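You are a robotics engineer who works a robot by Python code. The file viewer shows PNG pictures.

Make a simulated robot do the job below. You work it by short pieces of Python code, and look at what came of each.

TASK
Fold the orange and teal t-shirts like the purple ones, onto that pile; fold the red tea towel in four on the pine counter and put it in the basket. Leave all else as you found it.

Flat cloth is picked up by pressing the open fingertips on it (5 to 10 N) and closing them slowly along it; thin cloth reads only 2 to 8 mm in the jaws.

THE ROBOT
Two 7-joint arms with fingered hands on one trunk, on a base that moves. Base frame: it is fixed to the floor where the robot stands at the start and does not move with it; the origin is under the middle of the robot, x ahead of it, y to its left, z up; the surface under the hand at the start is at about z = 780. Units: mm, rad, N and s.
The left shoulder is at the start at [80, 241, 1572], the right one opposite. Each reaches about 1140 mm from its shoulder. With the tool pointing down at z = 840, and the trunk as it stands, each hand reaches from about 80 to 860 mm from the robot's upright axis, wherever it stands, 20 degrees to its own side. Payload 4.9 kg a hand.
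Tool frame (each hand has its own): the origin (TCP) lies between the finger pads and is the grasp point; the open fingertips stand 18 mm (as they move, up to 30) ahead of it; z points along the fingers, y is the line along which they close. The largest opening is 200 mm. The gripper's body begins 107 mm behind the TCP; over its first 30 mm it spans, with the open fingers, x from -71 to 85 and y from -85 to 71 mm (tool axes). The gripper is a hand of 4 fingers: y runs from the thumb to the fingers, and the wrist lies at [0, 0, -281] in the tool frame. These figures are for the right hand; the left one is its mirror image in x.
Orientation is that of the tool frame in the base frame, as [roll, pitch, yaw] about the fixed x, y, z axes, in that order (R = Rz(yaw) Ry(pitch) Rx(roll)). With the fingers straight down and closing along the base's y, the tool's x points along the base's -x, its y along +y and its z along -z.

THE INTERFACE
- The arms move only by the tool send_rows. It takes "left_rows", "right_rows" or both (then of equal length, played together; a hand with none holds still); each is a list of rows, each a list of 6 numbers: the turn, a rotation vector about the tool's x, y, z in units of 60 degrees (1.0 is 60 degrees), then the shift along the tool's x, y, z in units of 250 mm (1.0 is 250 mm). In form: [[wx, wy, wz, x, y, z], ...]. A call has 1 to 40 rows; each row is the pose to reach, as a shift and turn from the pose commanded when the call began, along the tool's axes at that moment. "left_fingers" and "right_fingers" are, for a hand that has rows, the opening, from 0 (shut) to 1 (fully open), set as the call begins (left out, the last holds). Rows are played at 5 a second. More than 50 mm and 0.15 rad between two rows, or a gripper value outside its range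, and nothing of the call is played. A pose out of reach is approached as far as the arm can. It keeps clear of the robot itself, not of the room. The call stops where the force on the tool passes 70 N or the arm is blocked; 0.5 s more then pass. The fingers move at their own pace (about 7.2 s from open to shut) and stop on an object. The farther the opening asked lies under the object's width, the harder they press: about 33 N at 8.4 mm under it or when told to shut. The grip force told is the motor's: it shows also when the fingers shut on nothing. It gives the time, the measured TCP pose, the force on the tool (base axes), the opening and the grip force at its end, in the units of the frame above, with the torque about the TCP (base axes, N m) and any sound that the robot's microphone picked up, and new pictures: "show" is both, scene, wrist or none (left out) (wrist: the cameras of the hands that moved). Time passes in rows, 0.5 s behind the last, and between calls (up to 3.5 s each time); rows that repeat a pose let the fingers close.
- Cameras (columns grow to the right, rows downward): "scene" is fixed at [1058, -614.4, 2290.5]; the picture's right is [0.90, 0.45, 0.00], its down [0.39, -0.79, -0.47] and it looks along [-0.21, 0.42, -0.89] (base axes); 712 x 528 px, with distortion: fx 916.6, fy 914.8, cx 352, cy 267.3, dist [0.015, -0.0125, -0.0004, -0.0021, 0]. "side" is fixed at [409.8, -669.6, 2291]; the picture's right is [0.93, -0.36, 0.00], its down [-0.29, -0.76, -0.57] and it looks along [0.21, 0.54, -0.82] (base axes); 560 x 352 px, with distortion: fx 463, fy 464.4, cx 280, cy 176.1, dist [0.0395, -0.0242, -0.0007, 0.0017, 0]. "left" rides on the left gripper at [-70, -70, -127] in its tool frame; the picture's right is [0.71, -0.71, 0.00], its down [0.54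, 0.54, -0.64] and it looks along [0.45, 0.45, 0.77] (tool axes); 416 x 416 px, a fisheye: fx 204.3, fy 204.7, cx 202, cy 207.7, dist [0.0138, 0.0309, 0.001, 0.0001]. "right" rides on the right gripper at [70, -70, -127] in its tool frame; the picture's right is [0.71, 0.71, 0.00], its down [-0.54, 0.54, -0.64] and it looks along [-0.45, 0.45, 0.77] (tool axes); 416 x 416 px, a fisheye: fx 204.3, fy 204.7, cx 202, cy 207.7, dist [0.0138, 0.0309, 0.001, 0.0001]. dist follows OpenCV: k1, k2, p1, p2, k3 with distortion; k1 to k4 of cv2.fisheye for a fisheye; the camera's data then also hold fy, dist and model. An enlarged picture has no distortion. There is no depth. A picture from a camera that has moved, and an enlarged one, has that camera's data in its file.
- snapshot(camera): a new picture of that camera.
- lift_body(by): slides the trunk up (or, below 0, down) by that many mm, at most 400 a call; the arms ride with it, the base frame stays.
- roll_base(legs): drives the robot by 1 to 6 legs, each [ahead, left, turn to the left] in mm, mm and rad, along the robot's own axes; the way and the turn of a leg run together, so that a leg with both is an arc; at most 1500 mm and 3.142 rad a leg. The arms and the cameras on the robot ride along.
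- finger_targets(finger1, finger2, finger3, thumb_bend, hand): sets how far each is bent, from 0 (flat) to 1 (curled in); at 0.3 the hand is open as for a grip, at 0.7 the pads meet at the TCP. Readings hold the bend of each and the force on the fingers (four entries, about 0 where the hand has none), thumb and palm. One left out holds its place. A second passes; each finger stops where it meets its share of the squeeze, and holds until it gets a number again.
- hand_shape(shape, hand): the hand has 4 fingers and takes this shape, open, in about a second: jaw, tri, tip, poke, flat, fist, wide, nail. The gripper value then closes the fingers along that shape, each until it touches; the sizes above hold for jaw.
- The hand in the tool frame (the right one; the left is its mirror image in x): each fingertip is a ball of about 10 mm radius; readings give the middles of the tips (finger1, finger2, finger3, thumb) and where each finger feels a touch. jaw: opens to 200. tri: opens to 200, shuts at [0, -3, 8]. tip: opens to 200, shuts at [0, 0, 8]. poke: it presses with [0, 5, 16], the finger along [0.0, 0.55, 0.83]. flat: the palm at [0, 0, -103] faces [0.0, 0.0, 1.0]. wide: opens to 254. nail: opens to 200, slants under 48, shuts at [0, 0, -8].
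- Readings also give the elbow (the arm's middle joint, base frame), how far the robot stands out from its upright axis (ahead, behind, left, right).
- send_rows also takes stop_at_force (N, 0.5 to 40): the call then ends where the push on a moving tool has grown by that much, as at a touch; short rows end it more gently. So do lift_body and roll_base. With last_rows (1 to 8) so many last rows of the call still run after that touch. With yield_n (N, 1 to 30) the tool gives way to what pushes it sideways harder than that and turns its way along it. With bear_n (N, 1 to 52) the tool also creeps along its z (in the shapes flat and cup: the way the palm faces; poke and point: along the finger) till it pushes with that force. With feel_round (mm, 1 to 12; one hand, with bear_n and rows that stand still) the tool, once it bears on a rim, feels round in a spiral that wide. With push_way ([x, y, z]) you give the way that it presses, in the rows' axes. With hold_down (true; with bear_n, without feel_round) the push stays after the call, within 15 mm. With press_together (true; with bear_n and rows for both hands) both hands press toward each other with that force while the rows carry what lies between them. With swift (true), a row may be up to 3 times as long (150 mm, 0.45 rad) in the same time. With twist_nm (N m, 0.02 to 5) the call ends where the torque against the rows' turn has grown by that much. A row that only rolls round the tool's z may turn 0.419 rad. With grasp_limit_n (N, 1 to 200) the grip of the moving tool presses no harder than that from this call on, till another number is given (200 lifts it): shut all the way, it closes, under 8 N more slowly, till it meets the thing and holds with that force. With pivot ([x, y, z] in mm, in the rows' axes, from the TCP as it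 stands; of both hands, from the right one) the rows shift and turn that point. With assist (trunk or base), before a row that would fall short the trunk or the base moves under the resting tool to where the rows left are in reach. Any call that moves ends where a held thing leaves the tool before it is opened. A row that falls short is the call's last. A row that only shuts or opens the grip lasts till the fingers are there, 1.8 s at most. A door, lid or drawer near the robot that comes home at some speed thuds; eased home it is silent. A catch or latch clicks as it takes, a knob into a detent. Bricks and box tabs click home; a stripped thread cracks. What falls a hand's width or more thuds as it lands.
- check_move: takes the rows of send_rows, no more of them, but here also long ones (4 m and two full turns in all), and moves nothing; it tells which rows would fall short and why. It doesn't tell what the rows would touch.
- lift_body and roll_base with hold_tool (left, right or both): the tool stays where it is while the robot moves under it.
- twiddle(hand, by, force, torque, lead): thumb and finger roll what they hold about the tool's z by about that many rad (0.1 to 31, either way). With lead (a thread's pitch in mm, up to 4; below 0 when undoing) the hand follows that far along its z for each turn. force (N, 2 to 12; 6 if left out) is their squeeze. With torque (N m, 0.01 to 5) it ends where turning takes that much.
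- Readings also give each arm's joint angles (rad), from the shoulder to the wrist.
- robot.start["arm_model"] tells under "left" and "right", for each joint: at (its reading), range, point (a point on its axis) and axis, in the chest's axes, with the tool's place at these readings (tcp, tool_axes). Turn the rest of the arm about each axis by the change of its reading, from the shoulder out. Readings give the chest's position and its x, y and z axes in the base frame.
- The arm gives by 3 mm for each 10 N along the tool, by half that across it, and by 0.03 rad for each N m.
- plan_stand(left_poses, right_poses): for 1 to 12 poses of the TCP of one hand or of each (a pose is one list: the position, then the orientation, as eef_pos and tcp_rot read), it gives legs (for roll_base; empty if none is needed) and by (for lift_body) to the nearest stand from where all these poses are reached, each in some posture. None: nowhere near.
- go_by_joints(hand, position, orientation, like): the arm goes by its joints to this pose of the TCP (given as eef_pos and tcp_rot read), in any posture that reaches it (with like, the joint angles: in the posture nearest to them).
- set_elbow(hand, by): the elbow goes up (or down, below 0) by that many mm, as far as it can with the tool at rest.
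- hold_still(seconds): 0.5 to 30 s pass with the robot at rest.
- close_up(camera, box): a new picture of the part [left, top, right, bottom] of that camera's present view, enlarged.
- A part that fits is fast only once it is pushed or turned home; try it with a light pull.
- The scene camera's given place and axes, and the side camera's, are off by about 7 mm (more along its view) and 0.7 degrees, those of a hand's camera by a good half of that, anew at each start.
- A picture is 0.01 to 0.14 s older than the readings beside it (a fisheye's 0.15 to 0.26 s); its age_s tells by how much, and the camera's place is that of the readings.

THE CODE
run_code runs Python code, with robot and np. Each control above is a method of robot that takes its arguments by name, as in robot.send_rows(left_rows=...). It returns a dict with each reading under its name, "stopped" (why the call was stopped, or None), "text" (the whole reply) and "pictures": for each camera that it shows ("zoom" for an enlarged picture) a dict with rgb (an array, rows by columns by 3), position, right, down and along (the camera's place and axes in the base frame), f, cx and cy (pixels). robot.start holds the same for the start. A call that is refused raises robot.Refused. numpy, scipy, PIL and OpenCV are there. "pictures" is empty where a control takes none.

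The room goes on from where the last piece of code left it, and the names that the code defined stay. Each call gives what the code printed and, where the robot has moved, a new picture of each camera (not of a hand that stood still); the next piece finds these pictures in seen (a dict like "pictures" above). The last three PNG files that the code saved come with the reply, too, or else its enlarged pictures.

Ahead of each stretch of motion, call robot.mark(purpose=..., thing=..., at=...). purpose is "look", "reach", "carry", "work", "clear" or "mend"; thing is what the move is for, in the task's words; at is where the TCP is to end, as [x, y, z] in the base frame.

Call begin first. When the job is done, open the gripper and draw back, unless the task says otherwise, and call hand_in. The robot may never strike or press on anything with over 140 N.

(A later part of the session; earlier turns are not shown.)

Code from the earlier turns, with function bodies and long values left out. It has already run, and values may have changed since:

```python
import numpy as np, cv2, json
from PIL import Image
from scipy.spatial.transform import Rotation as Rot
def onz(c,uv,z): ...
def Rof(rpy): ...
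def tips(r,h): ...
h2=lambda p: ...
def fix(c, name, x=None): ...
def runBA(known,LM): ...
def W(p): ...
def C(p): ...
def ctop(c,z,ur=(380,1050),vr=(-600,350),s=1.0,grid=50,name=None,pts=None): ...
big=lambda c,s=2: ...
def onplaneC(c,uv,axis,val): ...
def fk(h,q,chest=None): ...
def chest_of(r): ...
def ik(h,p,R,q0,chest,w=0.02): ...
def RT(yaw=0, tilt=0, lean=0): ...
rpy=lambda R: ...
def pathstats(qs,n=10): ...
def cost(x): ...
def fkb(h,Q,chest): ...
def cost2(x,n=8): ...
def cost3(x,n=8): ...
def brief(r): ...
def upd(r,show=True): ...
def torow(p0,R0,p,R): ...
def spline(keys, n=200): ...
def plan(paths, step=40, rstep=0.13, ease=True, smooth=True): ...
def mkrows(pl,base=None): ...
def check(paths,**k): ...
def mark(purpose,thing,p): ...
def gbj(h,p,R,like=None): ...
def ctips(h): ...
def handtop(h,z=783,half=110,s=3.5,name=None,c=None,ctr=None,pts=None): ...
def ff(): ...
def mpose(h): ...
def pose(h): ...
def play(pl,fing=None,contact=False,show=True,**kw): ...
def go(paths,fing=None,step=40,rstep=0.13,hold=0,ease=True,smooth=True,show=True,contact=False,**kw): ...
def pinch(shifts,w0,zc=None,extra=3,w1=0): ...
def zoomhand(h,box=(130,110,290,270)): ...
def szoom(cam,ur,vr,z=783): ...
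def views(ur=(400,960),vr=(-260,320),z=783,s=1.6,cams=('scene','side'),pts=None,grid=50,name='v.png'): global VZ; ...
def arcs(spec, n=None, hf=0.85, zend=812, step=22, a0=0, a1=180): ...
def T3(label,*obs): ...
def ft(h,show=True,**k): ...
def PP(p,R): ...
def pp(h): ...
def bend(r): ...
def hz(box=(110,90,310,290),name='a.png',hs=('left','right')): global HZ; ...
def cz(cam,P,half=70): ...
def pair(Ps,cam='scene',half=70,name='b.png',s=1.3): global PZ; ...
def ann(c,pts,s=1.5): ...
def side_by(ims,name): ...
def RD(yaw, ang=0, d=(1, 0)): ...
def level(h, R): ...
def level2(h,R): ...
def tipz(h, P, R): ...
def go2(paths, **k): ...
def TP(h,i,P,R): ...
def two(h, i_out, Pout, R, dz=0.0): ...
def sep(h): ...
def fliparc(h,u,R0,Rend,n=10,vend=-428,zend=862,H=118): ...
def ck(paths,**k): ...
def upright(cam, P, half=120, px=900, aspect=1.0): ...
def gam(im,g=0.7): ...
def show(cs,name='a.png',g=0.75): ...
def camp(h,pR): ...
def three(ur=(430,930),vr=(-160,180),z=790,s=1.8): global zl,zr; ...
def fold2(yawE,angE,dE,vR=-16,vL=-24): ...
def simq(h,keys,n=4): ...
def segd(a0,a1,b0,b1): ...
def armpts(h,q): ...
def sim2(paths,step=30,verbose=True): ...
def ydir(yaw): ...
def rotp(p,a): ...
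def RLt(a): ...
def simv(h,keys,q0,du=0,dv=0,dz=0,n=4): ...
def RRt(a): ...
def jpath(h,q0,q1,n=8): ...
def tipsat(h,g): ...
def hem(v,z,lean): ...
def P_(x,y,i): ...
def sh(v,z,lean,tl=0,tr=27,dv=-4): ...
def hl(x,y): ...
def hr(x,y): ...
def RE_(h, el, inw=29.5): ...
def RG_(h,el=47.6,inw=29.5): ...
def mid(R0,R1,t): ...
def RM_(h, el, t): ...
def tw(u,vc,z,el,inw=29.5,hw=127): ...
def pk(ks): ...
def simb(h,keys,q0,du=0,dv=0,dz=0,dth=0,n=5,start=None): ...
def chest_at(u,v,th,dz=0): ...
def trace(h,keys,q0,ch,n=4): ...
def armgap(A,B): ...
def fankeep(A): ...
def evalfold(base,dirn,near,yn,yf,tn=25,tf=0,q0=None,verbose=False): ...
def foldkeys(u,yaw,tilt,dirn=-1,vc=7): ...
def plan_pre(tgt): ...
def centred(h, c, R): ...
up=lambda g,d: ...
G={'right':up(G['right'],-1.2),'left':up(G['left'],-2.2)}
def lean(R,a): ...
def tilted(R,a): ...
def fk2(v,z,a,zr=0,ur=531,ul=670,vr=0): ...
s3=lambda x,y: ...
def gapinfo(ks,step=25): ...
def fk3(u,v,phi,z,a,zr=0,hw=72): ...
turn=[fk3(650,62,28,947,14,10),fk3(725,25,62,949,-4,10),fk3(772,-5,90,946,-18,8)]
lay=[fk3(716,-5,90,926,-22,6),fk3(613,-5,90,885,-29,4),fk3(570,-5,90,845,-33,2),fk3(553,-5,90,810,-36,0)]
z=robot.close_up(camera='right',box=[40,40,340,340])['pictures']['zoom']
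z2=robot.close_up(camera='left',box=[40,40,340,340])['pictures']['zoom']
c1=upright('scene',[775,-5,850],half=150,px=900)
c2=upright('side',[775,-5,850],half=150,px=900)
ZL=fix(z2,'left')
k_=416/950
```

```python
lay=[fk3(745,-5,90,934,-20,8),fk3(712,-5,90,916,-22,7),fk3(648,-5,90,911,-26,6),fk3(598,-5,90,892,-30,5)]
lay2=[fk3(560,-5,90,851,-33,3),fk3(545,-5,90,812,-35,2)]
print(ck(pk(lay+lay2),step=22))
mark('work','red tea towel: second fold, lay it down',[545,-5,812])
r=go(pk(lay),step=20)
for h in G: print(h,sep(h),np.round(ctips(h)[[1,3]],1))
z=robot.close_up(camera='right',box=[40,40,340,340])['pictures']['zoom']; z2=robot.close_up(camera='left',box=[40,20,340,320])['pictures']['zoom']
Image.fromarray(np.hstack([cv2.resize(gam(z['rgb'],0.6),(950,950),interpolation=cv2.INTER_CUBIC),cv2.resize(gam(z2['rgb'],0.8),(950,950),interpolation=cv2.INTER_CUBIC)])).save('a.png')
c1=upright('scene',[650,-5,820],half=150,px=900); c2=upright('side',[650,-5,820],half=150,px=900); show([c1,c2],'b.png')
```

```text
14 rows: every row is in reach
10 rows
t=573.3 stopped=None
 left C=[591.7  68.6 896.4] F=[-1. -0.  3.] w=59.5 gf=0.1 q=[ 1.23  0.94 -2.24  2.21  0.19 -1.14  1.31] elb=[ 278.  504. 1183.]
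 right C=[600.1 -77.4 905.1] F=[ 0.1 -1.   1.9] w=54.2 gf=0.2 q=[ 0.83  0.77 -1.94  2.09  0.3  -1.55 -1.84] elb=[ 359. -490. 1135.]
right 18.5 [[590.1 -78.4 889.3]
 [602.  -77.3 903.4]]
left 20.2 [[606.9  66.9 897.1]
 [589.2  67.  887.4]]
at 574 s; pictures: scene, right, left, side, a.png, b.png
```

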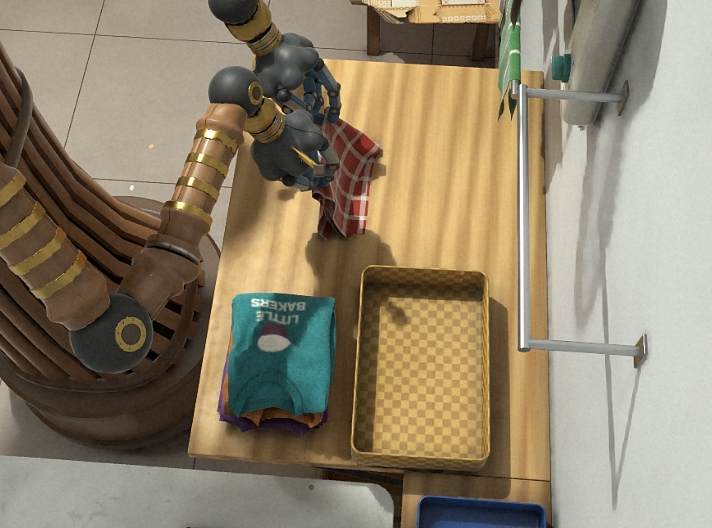

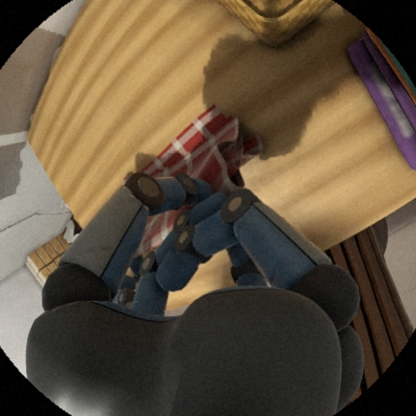

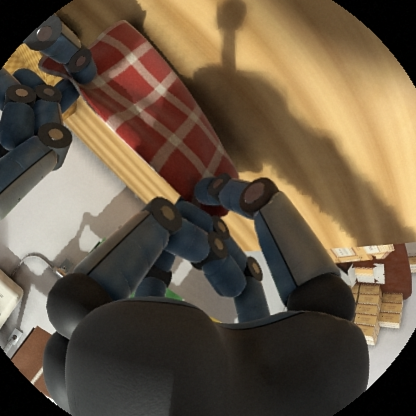

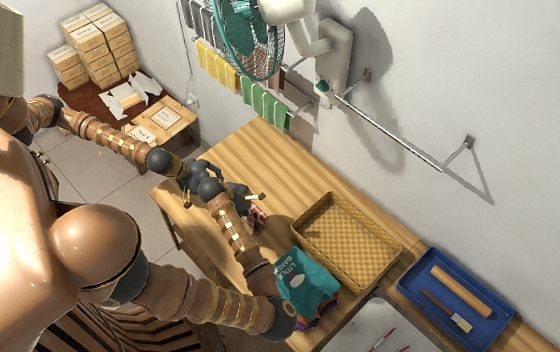

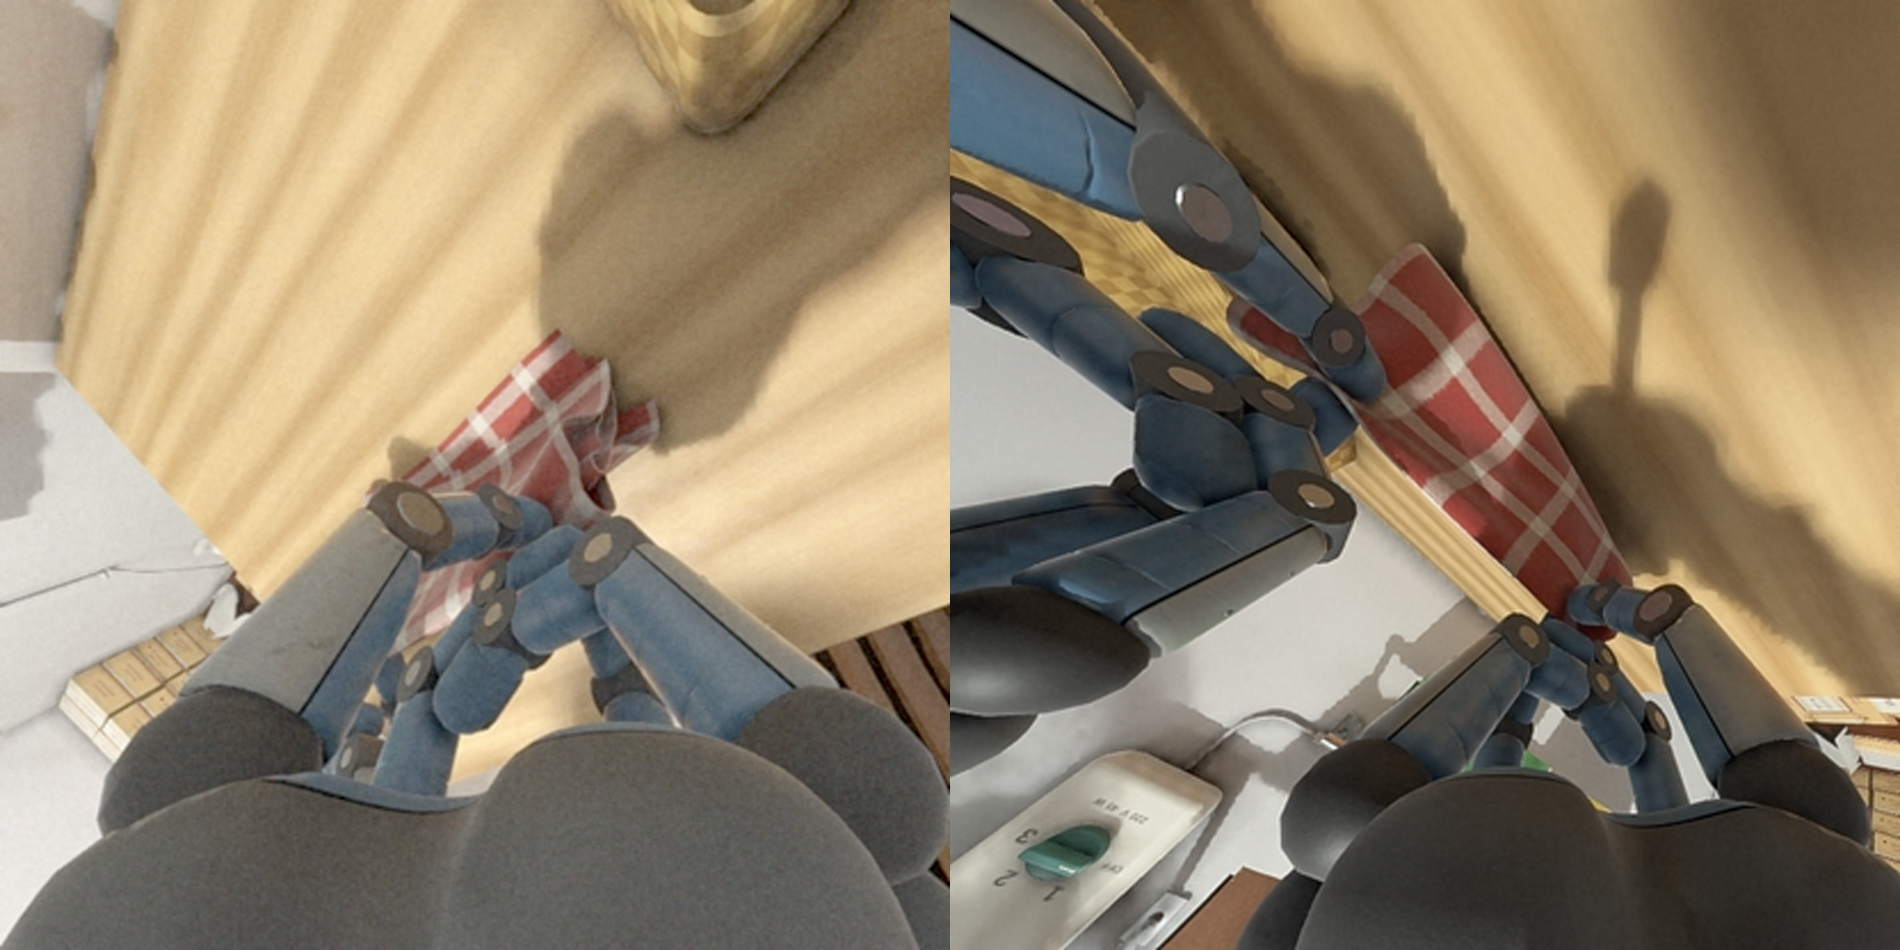

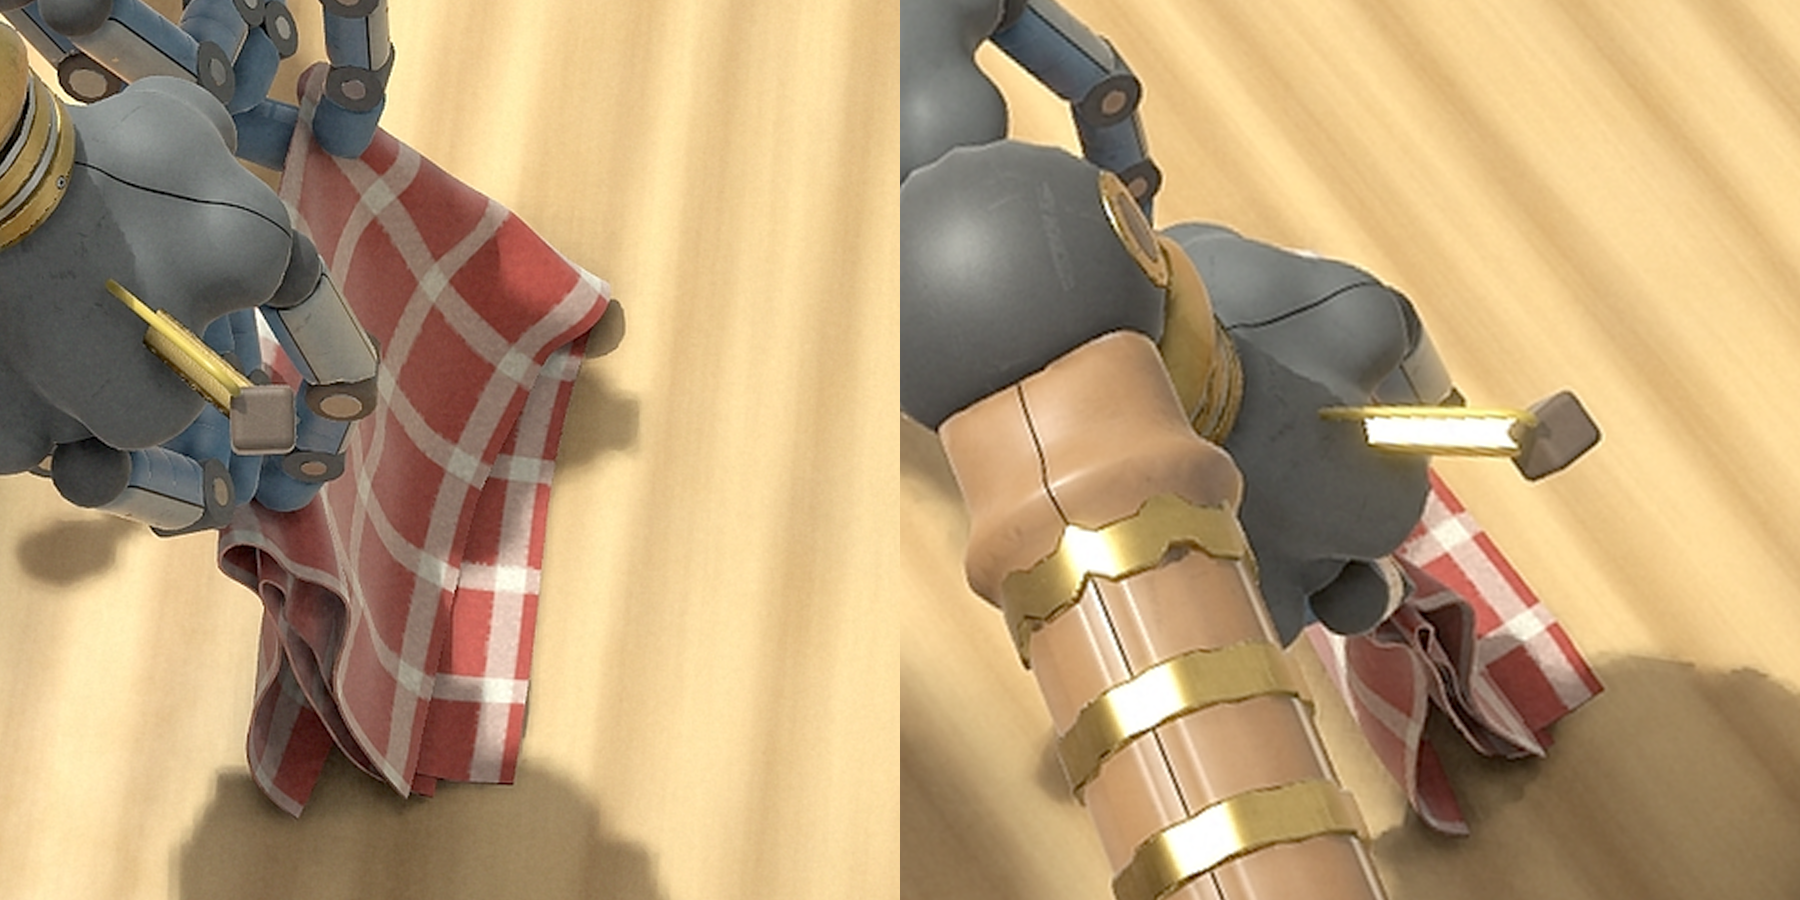

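```python
def fk4(u,v,z,aL,aR,zr=0):
    k=fk3(u,v,90,z,aL,zr); k['right']=fk3(u,v,90,z,aR,zr)['right']; return k
for uL,aL,v in [(500,-33,-5),(500,-30,-5),(500,-27,-5),(495,-30,-15),(490,-27,-15)]:
    ks=[fk4(550,(v-5)/2,860,aL,-34,4),fk4(uL,v,812,aL,-38,2)]
    print(uL,aL,v,ck(pk(ks),step=18))
gapinfo(ks,20)
```

```text
500 -33 -5 8 rows: left hand would fall short: row 7, 8 (row 7: joint 3 at its end (1 is at the shoulder); short by 7.0 mm and 0.0 rad; another posture of the arm reaches the last pose; with assist the robot looks for a place from which the rows are
500 -30 -5 8 rows: every row is in reach
500 -27 -5 8 rows: every row is in reach
495 -30 -15 8 rows: left hand would fall short: row 8 (row 8: joint 3 at its end (1 is at the shoulder); short by 5.0 mm and 0.0 rad; another posture of the arm reaches the last pose; with assist the robot looks for a place from which the rows are in
490 -27 -15 8 rows: every row is in reach
0 [579.  67. 888.] gap 181 fan 303 {'left': ([1.2, 0.9, -2.3, 2.2, 0.2, -1.1, 1.3], np.float64(0.0), [272, 503, 1182]), 'right': ([0.8, 0.8, -2.0, 2.1, 0.3, -1.5, -1.8], np.float64(0.0), [352, -493, 1132])}
2 [545.  64. 865.] gap 179 fan 330 {'left': ([1.3, 0.9, -2.3, 2.2, 0.2, -1.1, 1.3], np.float64(0.0), [258, 503, 1175]), 'right': ([0.9, 0.8, -2.1, 2.1, 0.1, -1.5, -1.7], np.float64(0.0), [333, -503, 1126])}
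4 [510.  61. 839.] gap 179 fan 368 {'left': ([1.3, 0.9, -2.5, 2.2, 0.0, -1.1, 1.4], np.float64(0.0), [237, 501, 1165]), 'right': ([0.9, 0.8, -2.3, 2.1, -0.0, -1.5, -1.6], np.float64(0.0), [318, -510, 1121])}
6 [484.  59. 816.] gap 179 fan 398 {'left': ([1.4, 0.9, -2.5, 2.2, -0.0, -1.1, 1.4], np.float64(0.0), [222, 499, 1158]), 'right': ([1.0, 0.7, -2.4, 2.1, -0.1, -1.5, -1.6], np.float64(0.0), [308, -511, 1117])}
at 574 s; pictures: scene, side
```

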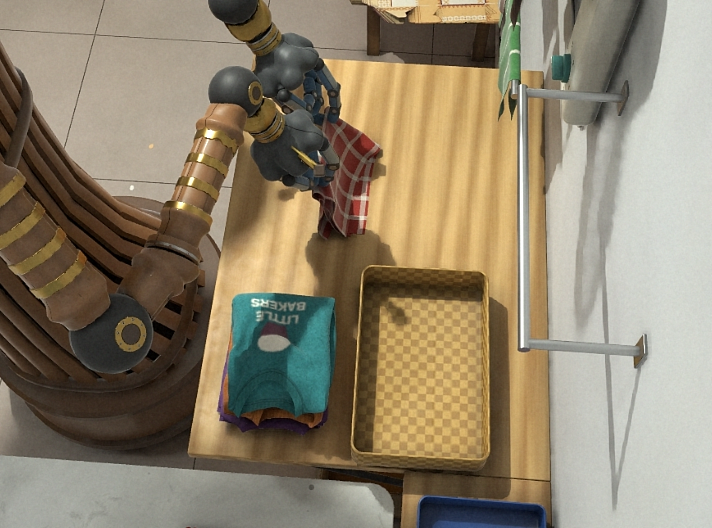

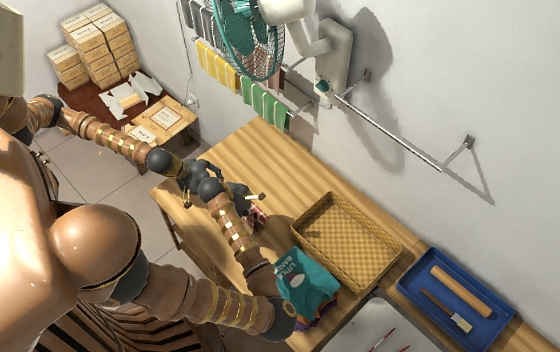

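```python
ks=[fk4(552,-5,868,-28,-34,4),fk4(515,-5,838,-27,-37,3),fk4(492,-5,810,-27,-39,3)]
print(ck(pk(ks),step=18))
mark('work','red tea towel: second fold, lay it down',[492,-5,812])
r=go(pk(ks),step=18)
for h in G: print(h,sep(h),np.round(ctips(h)[[1,3]],1))
z=robot.close_up(camera='right',box=[40,40,340,340])['pictures']['zoom']; z2=robot.close_up(camera='left',box=[40,20,340,320])['pictures']['zoom']
Image.fromarray(np.hstack([cv2.resize(gam(z['rgb'],0.6),(950,950),interpolation=cv2.INTER_CUBIC),cv2.resize(gam(z2['rgb'],0.8),(950,950),interpolation=cv2.INTER_CUBIC)])).save('a.png')
c1=upright('scene',[560,-5,800],half=150,px=900); c2=upright('side',[560,-5,800],half=150,px=900); show([c1,c2],'b.png')
```

```text
8 rows: every row is in reach
8 rows
t=575.6 stopped=None
 left C=[484.9  69.5 814.7] F=[0.1 0.7 3.6] w=59.5 gf=0.0 q=[ 1.39  0.9  -2.56  2.18 -0.04 -1.08  1.41] elb=[ 214.  506. 1160.]
 right C=[494.  -77.4 820.3] F=[-0.4  0.9  2.4] w=54.2 gf=0.0 q=[ 0.96  0.73 -2.41  2.09 -0.15 -1.46 -1.54] elb=[ 309. -503. 1114.]
right 18.5 [[486.8 -78.3 803. ]
 [496.1 -77.3 819. ]]
left 20.2 [[500.2  67.8 814.7]
 [482.1  67.9 805.9]]
at 576 s; pictures: scene, right, left, side, a.png, b.png
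```

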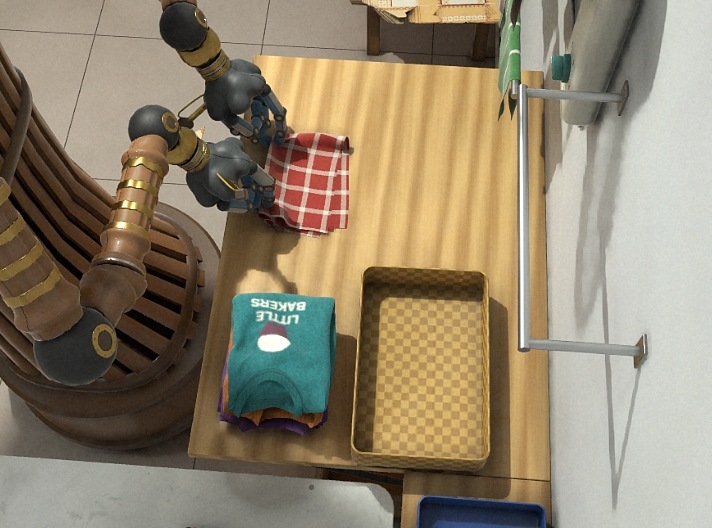

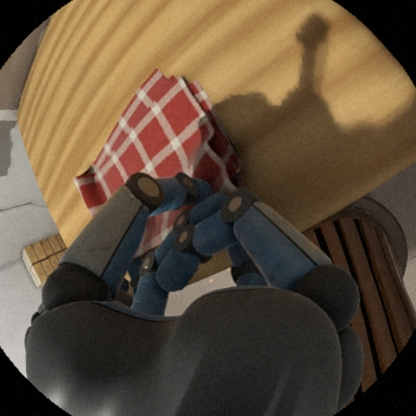

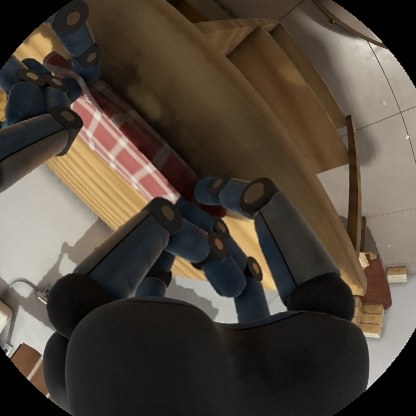

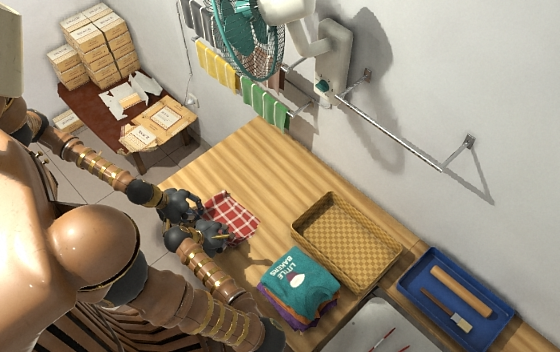

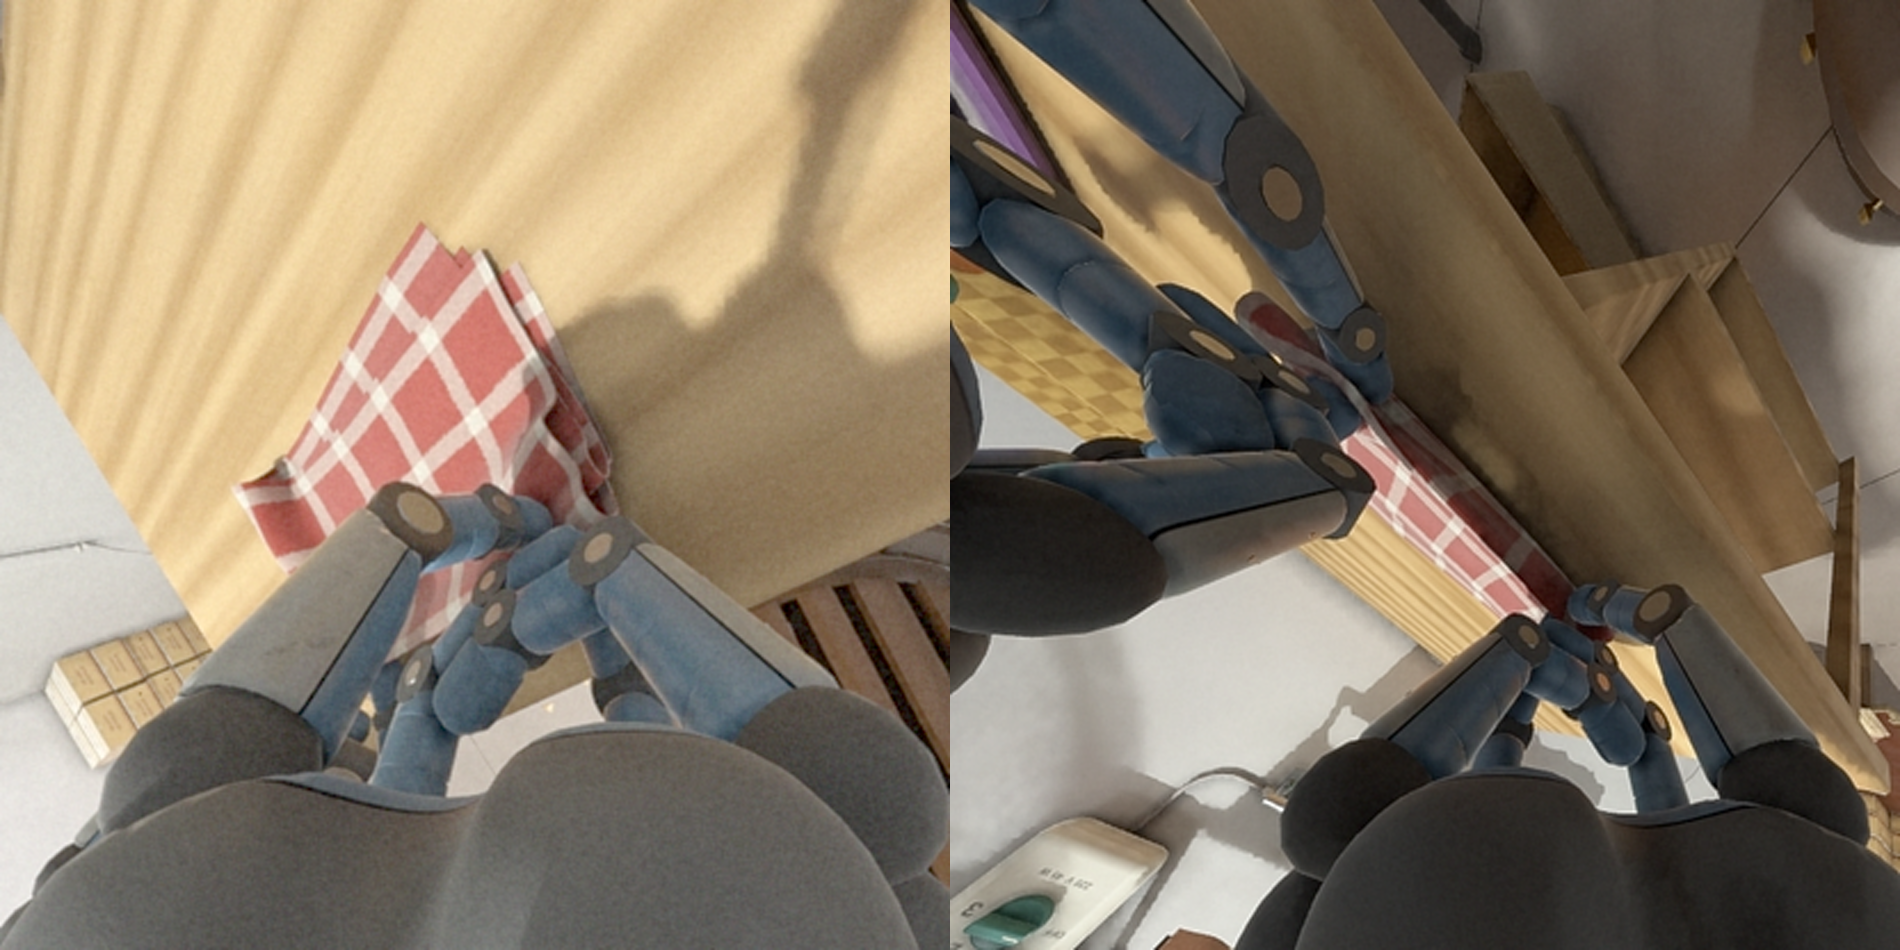

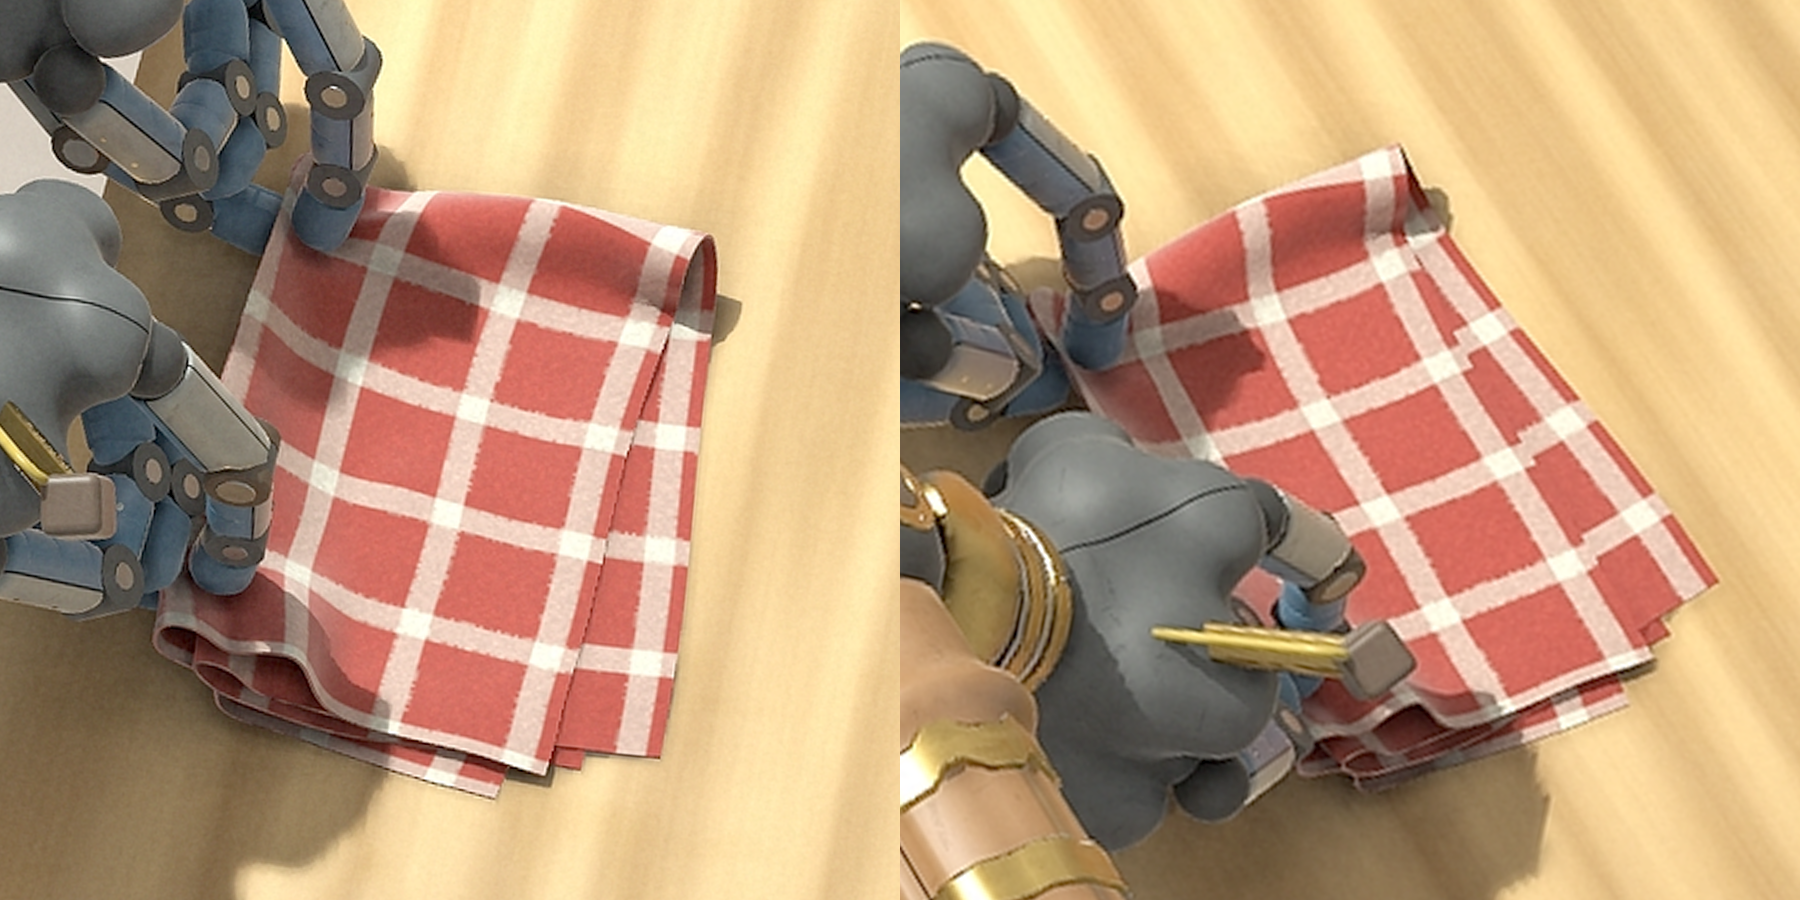

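```python
pl_,Rl_=mpose('left'); pr_,Rr_=mpose('right')
Rl2=Rot.from_euler('y',12,degrees=True).as_matrix()@Rl_
ret={'left':[(pl_+[-14,3,16],mid(Rl_,Rl2,.5)),(pl_+[-30,40,70],Rl2)],'right':[(pr_+[-16,0,14],Rr_),(pr_+[-45,-10,65],Rr_)]}
print(np.round(Rl2[:,2],2),ck(ret,step=20))
```

```text
[ 0.3  -0.21 -0.93] 5 rows: every row is in reach
at 576 s; pictures: scene, side
```

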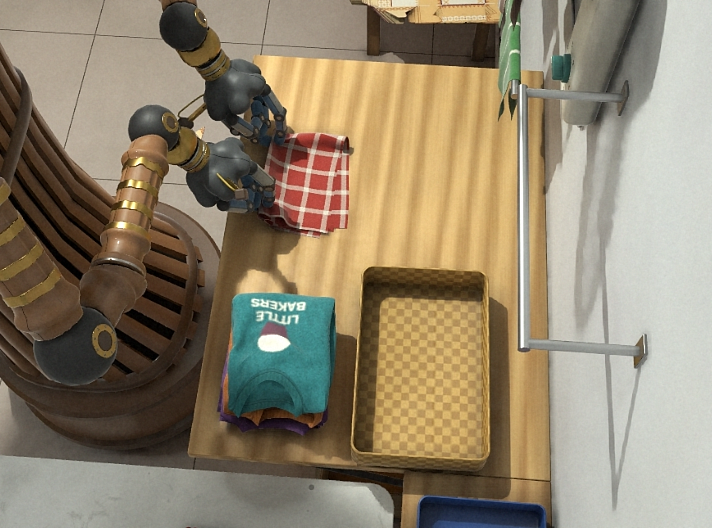

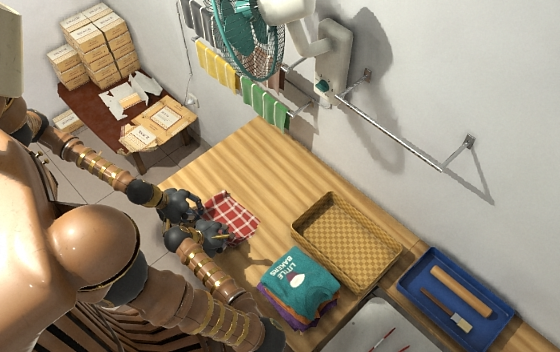

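```python
mark('clear','red tea towel',[455,-5,880])
ft('left',finger2=bend(26),thumb_bend=bend(32)); ft('right',finger2=bend(24),thumb_bend=bend(30))
r=go2(ret,step=20)
views(ur=(400,720),vr=(-200,200),z=788,s=2.4)
c1=upright('scene',[550,-5,795],half=140,px=900); c2=upright('side',[550,-5,795],half=140,px=900); show([c1,c2],'b.png')
```

```text
t 576.9 left [[27.6, -0.1, -62.6], [-0.2, 26.3, 7.6], [-15.7, -0.1, -33.2], [0.2, -32.9, 6.1]] [1.0, 0.63, 0.89, 0.6] [0.0, 0.0, 0.1, 0.1, 0.0, 0.0] gf 0.0 w 66.7 F [-0.6  0.7  3.8] z 814.0
t 578.0 right [[-26.8, 0.2, -61.8], [0.0, 24.6, 8.0], [16.8, 0.0, -32.2], [0.3, -25.2, 5.2]] [1.0, 0.64, 0.88, 0.63] [0.0, 0.0, 0.0, 0.0, 0.0, 0.1] gf 0.1 w 61.7 F [-0.   0.7  2.5] z 820.4
5 rows
t=579.4 stopped=None
 left C=[455.1 109.7 885.5] F=[ 1.1 -0.3  0.6] w=63.9 gf=0.0 q=[ 1.37  1.07 -2.42  2.38  0.35 -1.18  1.35] elb=[ 236.  553. 1225.]
 right C=[448.9 -87.2 884.8] F=[1.1 0.7 2.9] w=62.0 gf=0.0 q=[ 1.    0.76 -2.47  2.3  -0.17 -1.63 -1.55] elb=[ 304. -518. 1120.]
at 579 s; pictures: scene, right, left, side, v.png, b.png
```

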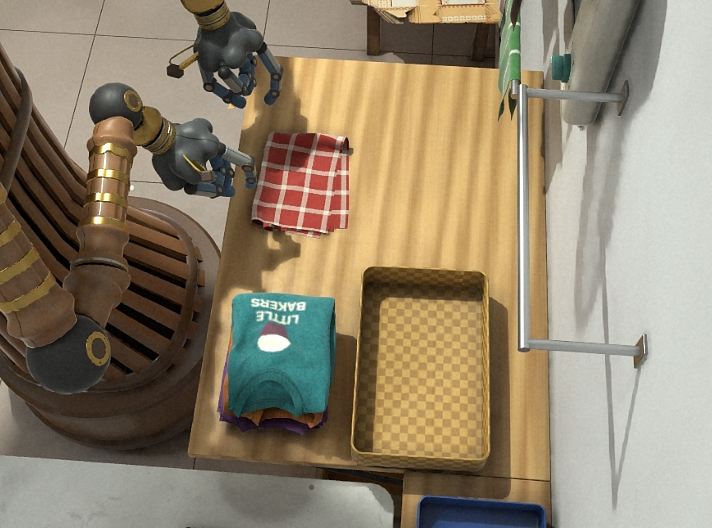

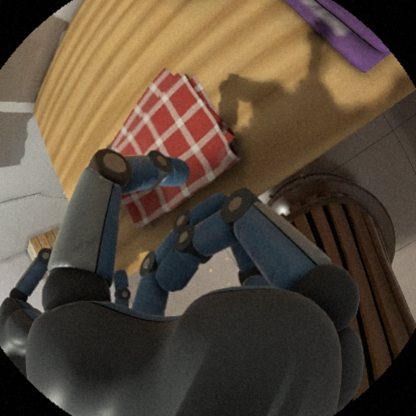

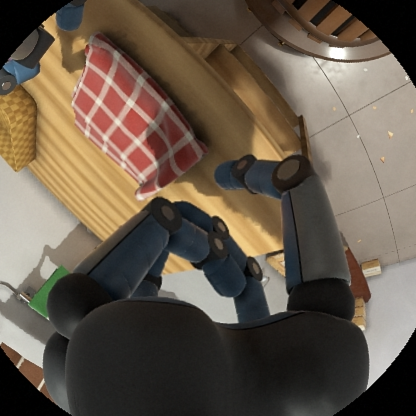

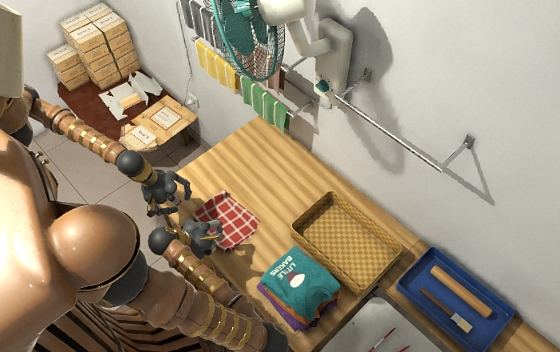

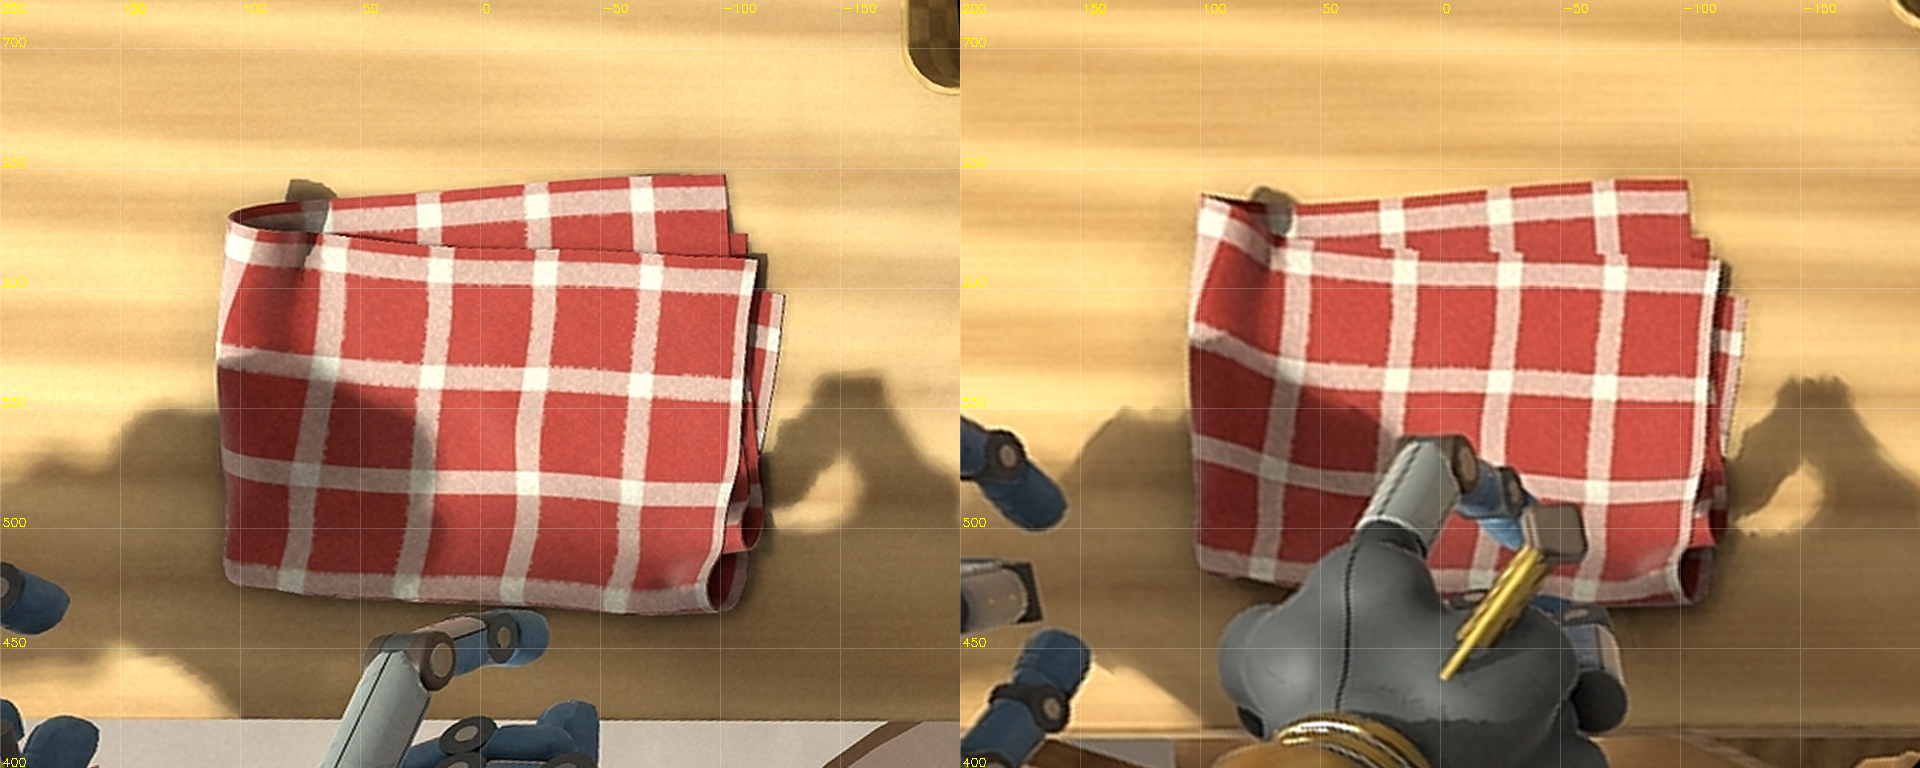

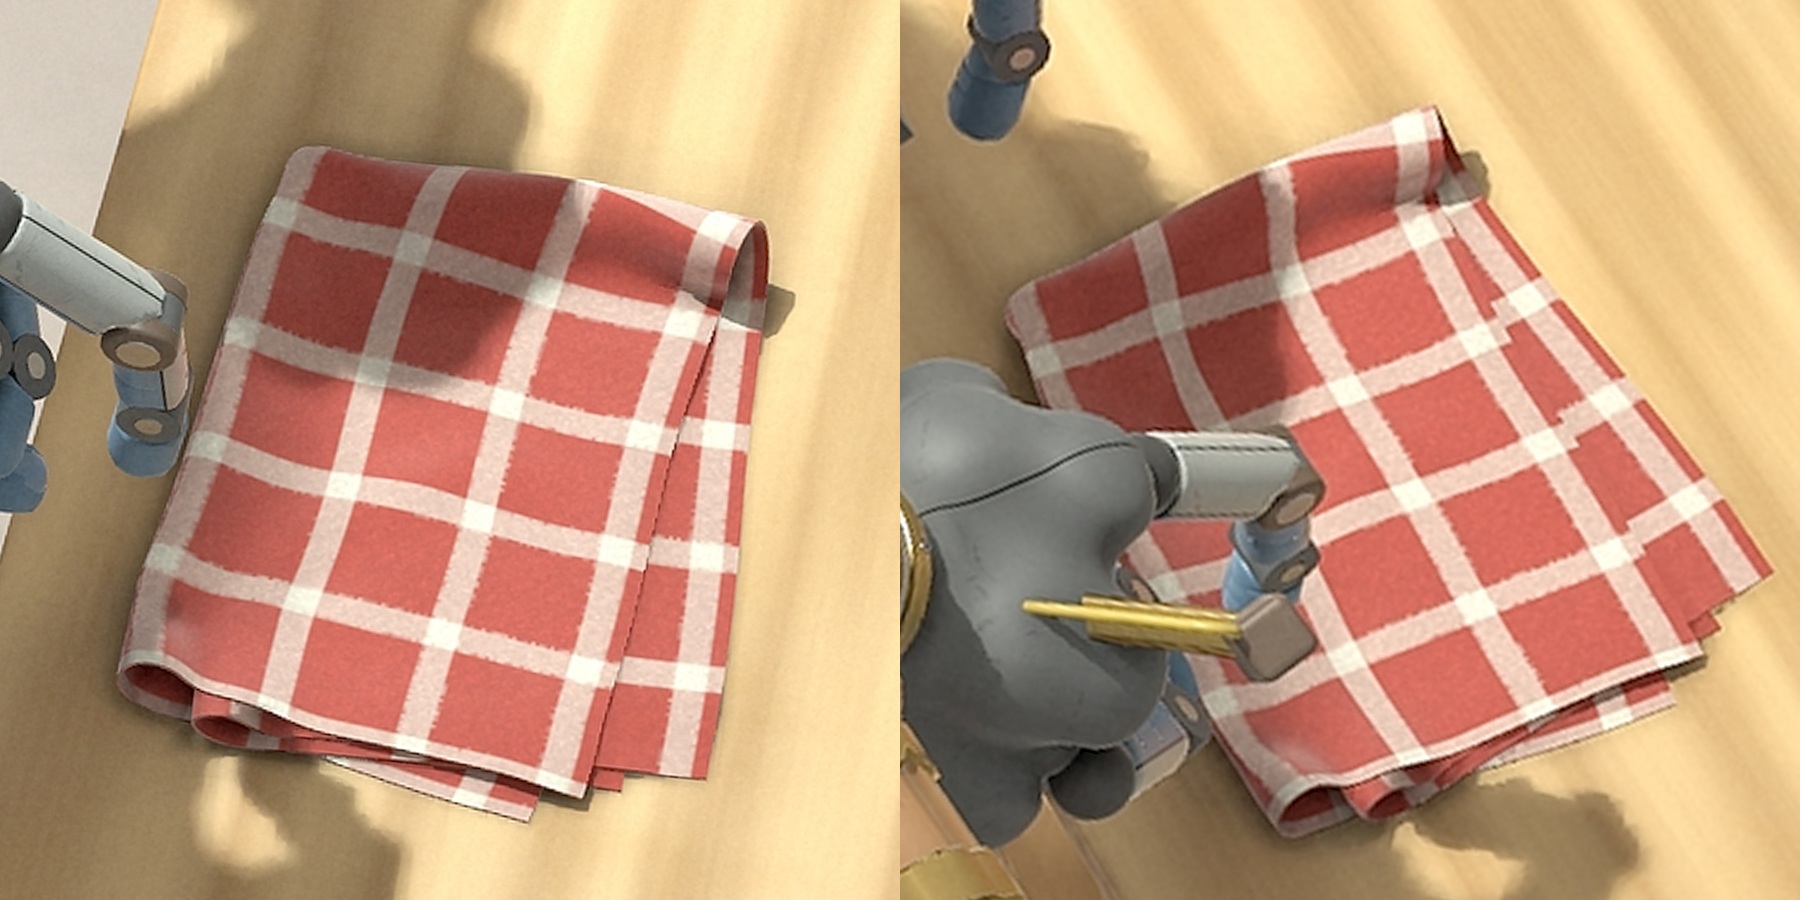

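```python
park=PP([400,330,930],RT(-110,5,-8))
for v in(-5,-100,-150):
  for el,inw in[(-15,0),(-15,25),(-25,25),(-30,10),(-25,35)]:
    g=PP([400,v,785],RE_('right',el,inw)); g0=PP([355,v-15,785],RE_('right',el,inw))
    a=PP([500,v,830],RT(90,3,0)); b=PP([400,v-10,860],mid(a[1],g[1],.5))
    t=robot.check_move(**mkrows({'right':[a,b,g0,g]}))['text'].split('\n')[0]
    print(v,el,inw,t[:260])
```

```text
-5 -15 0 right hand would fall short: row 3 (row 3: joint 3, 6 at its end (1 is at the shoulder); short by 19.0 mm and 0.122 rad; another posture of the arm reaches the last pose; with assist the robot looks for a place from which the rows are in reach)
-5 -15 25 right hand would fall short: row 3, 4 (row 3: joint 3 at its end (1 is at the shoulder); short by 81.0 mm and 0.559 rad; another posture of the arm reaches the last pose; with assist the robot looks for a place from which the rows are in reach)
-5 -25 25 right hand would fall short: row 3, 4 (row 3: joint 3 at its end (1 is at the shoulder); short by 73.0 mm and 0.454 rad; another posture of the arm reaches the last pose; with assist the robot looks for a place from which the rows are in reach)
-5 -30 10 right hand would fall short: row 3, 4 (row 3: joint 3 at its end (1 is at the shoulder); short by 34.0 mm and 0.175 rad; another posture of the arm reaches the last pose; with assist the robot looks for a place from which the rows are in reach)
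-5 -25 35 right hand would fall short: row 3, 4 (row 3: joint 3 at its end (1 is at the shoulder); short by 85.0 mm and 0.541 rad; another posture of the arm reaches the last pose; with assist the robot looks for a place from which the rows are in reach)
-100 -15 0 right hand would fall short: row 2, 3, 4 (row 2: joint 3 at its end (1 is at the shoulder); short by 6.0 mm and 0.035 rad; another posture of the arm reaches the last pose; with assist the robot looks for a place from which the rows are in reach)
-100 -15 25 right hand would fall short: row 2, 3, 4 (row 2: joint 3 at its end (1 is at the shoulder); short by 26.0 mm and 0.157 rad; another posture of the arm reaches the last pose; with assist the robot looks for a place from which the rows are in reach)
-100 -25 25 right hand would fall short: row 2, 3, 4 (row 2: joint 3 at its end (1 is at the shoulder); short by 18.0 mm and 0.105 rad; another posture of the arm reaches the last pose; with assist the robot looks for a place from which the rows are in reach)
-100 -30 10 right hand would fall short: row 3, 4 (row 3: joint 3 at its end (1 is at the shoulder); short by 92.0 mm and 0.524 rad; another posture of the arm reaches the last pose; with assist the robot looks for a place from which the rows are in reach)
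-100 -25 35 right hand would fall short: row 2, 3, 4 (row 2: joint 3 at its end (1 is at the shoulder); short by 22.0 mm and 0.122 rad; another posture of the arm reaches the last pose; with assist the robot looks for a place from which the rows are in reach)
-150 -15 0 right hand would fall short: row 2, 3, 4 (row 2: joint 3 at its end (1 is at the shoulder); short by 29.0 mm and 0.157 rad; another posture of the arm reaches the last pose; with assist the robot looks for a place from which the rows are in reach)
-150 -15 25 right hand would fall short: row 2, 3, 4 (row 2: joint 3 at its end (1 is at the shoulder); short by 37.0 mm and 0.227 rad; another posture of the arm reaches the last pose; with assist the robot looks for a place from which the rows are in reach)
-150 -25 25 right hand would fall short: row 2, 3, 4 (row 2: joint 3 at its end (1 is at the shoulder); short by 31.0 mm and 0.157 rad; another posture of the arm reaches the last pose; with assist the robot looks for a place from which the rows are in reach)
-150 -30 10 right hand would fall short: row 2, 3, 4 (row 2: joint 3 at its end (1 is at the shoulder); short by 22.0 mm and 0.105 rad; another posture of the arm reaches the last pose; with assist the robot looks for a place from which the rows are in reach)
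-150 -25 35 right hand would fall short: row 2, 3, 4 (row 2: joint 3 at its end (1 is at the shoulder); short by 32.0 mm and 0.175 rad; another posture of the arm reaches the last pose; with assist the robot looks for a place from which the rows are in reach)
at 579 s; pictures: scene, side
```

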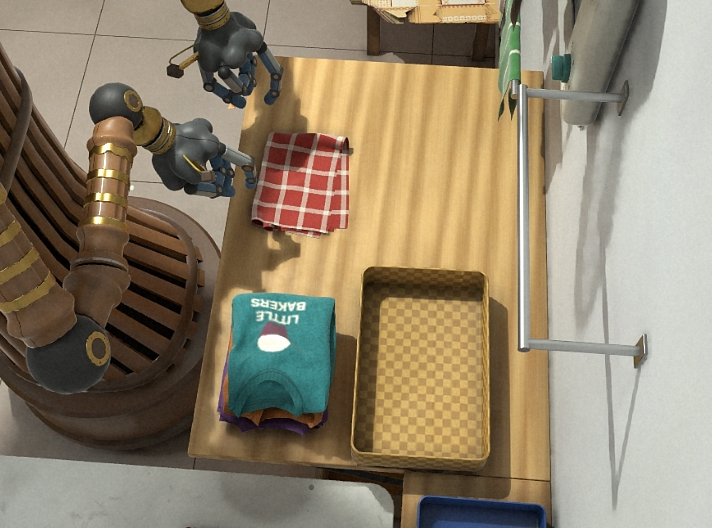

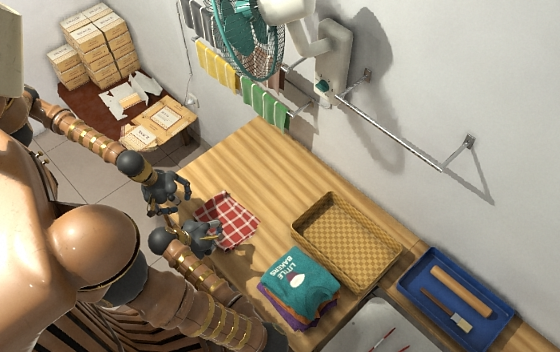

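```python
z2=robot.close_up(camera='left',box=[50,20,240,210])['pictures']['zoom']; ZL=fix(z2,'left')
print(np.round(C(ZL['position'])))
Image.fromarray(np.hstack([cv2.resize(gam(z2['rgb'],0.7),(900,900),interpolation=cv2.INTER_CUBIC),cv2.resize(gam(ctop(ZL,788,(400,720),(-160,160),2.4,50),0.7),(900,900))])).save('a.png')
```

```text
[345.  65. 998.]
at 579 s; pictures: a.png
```

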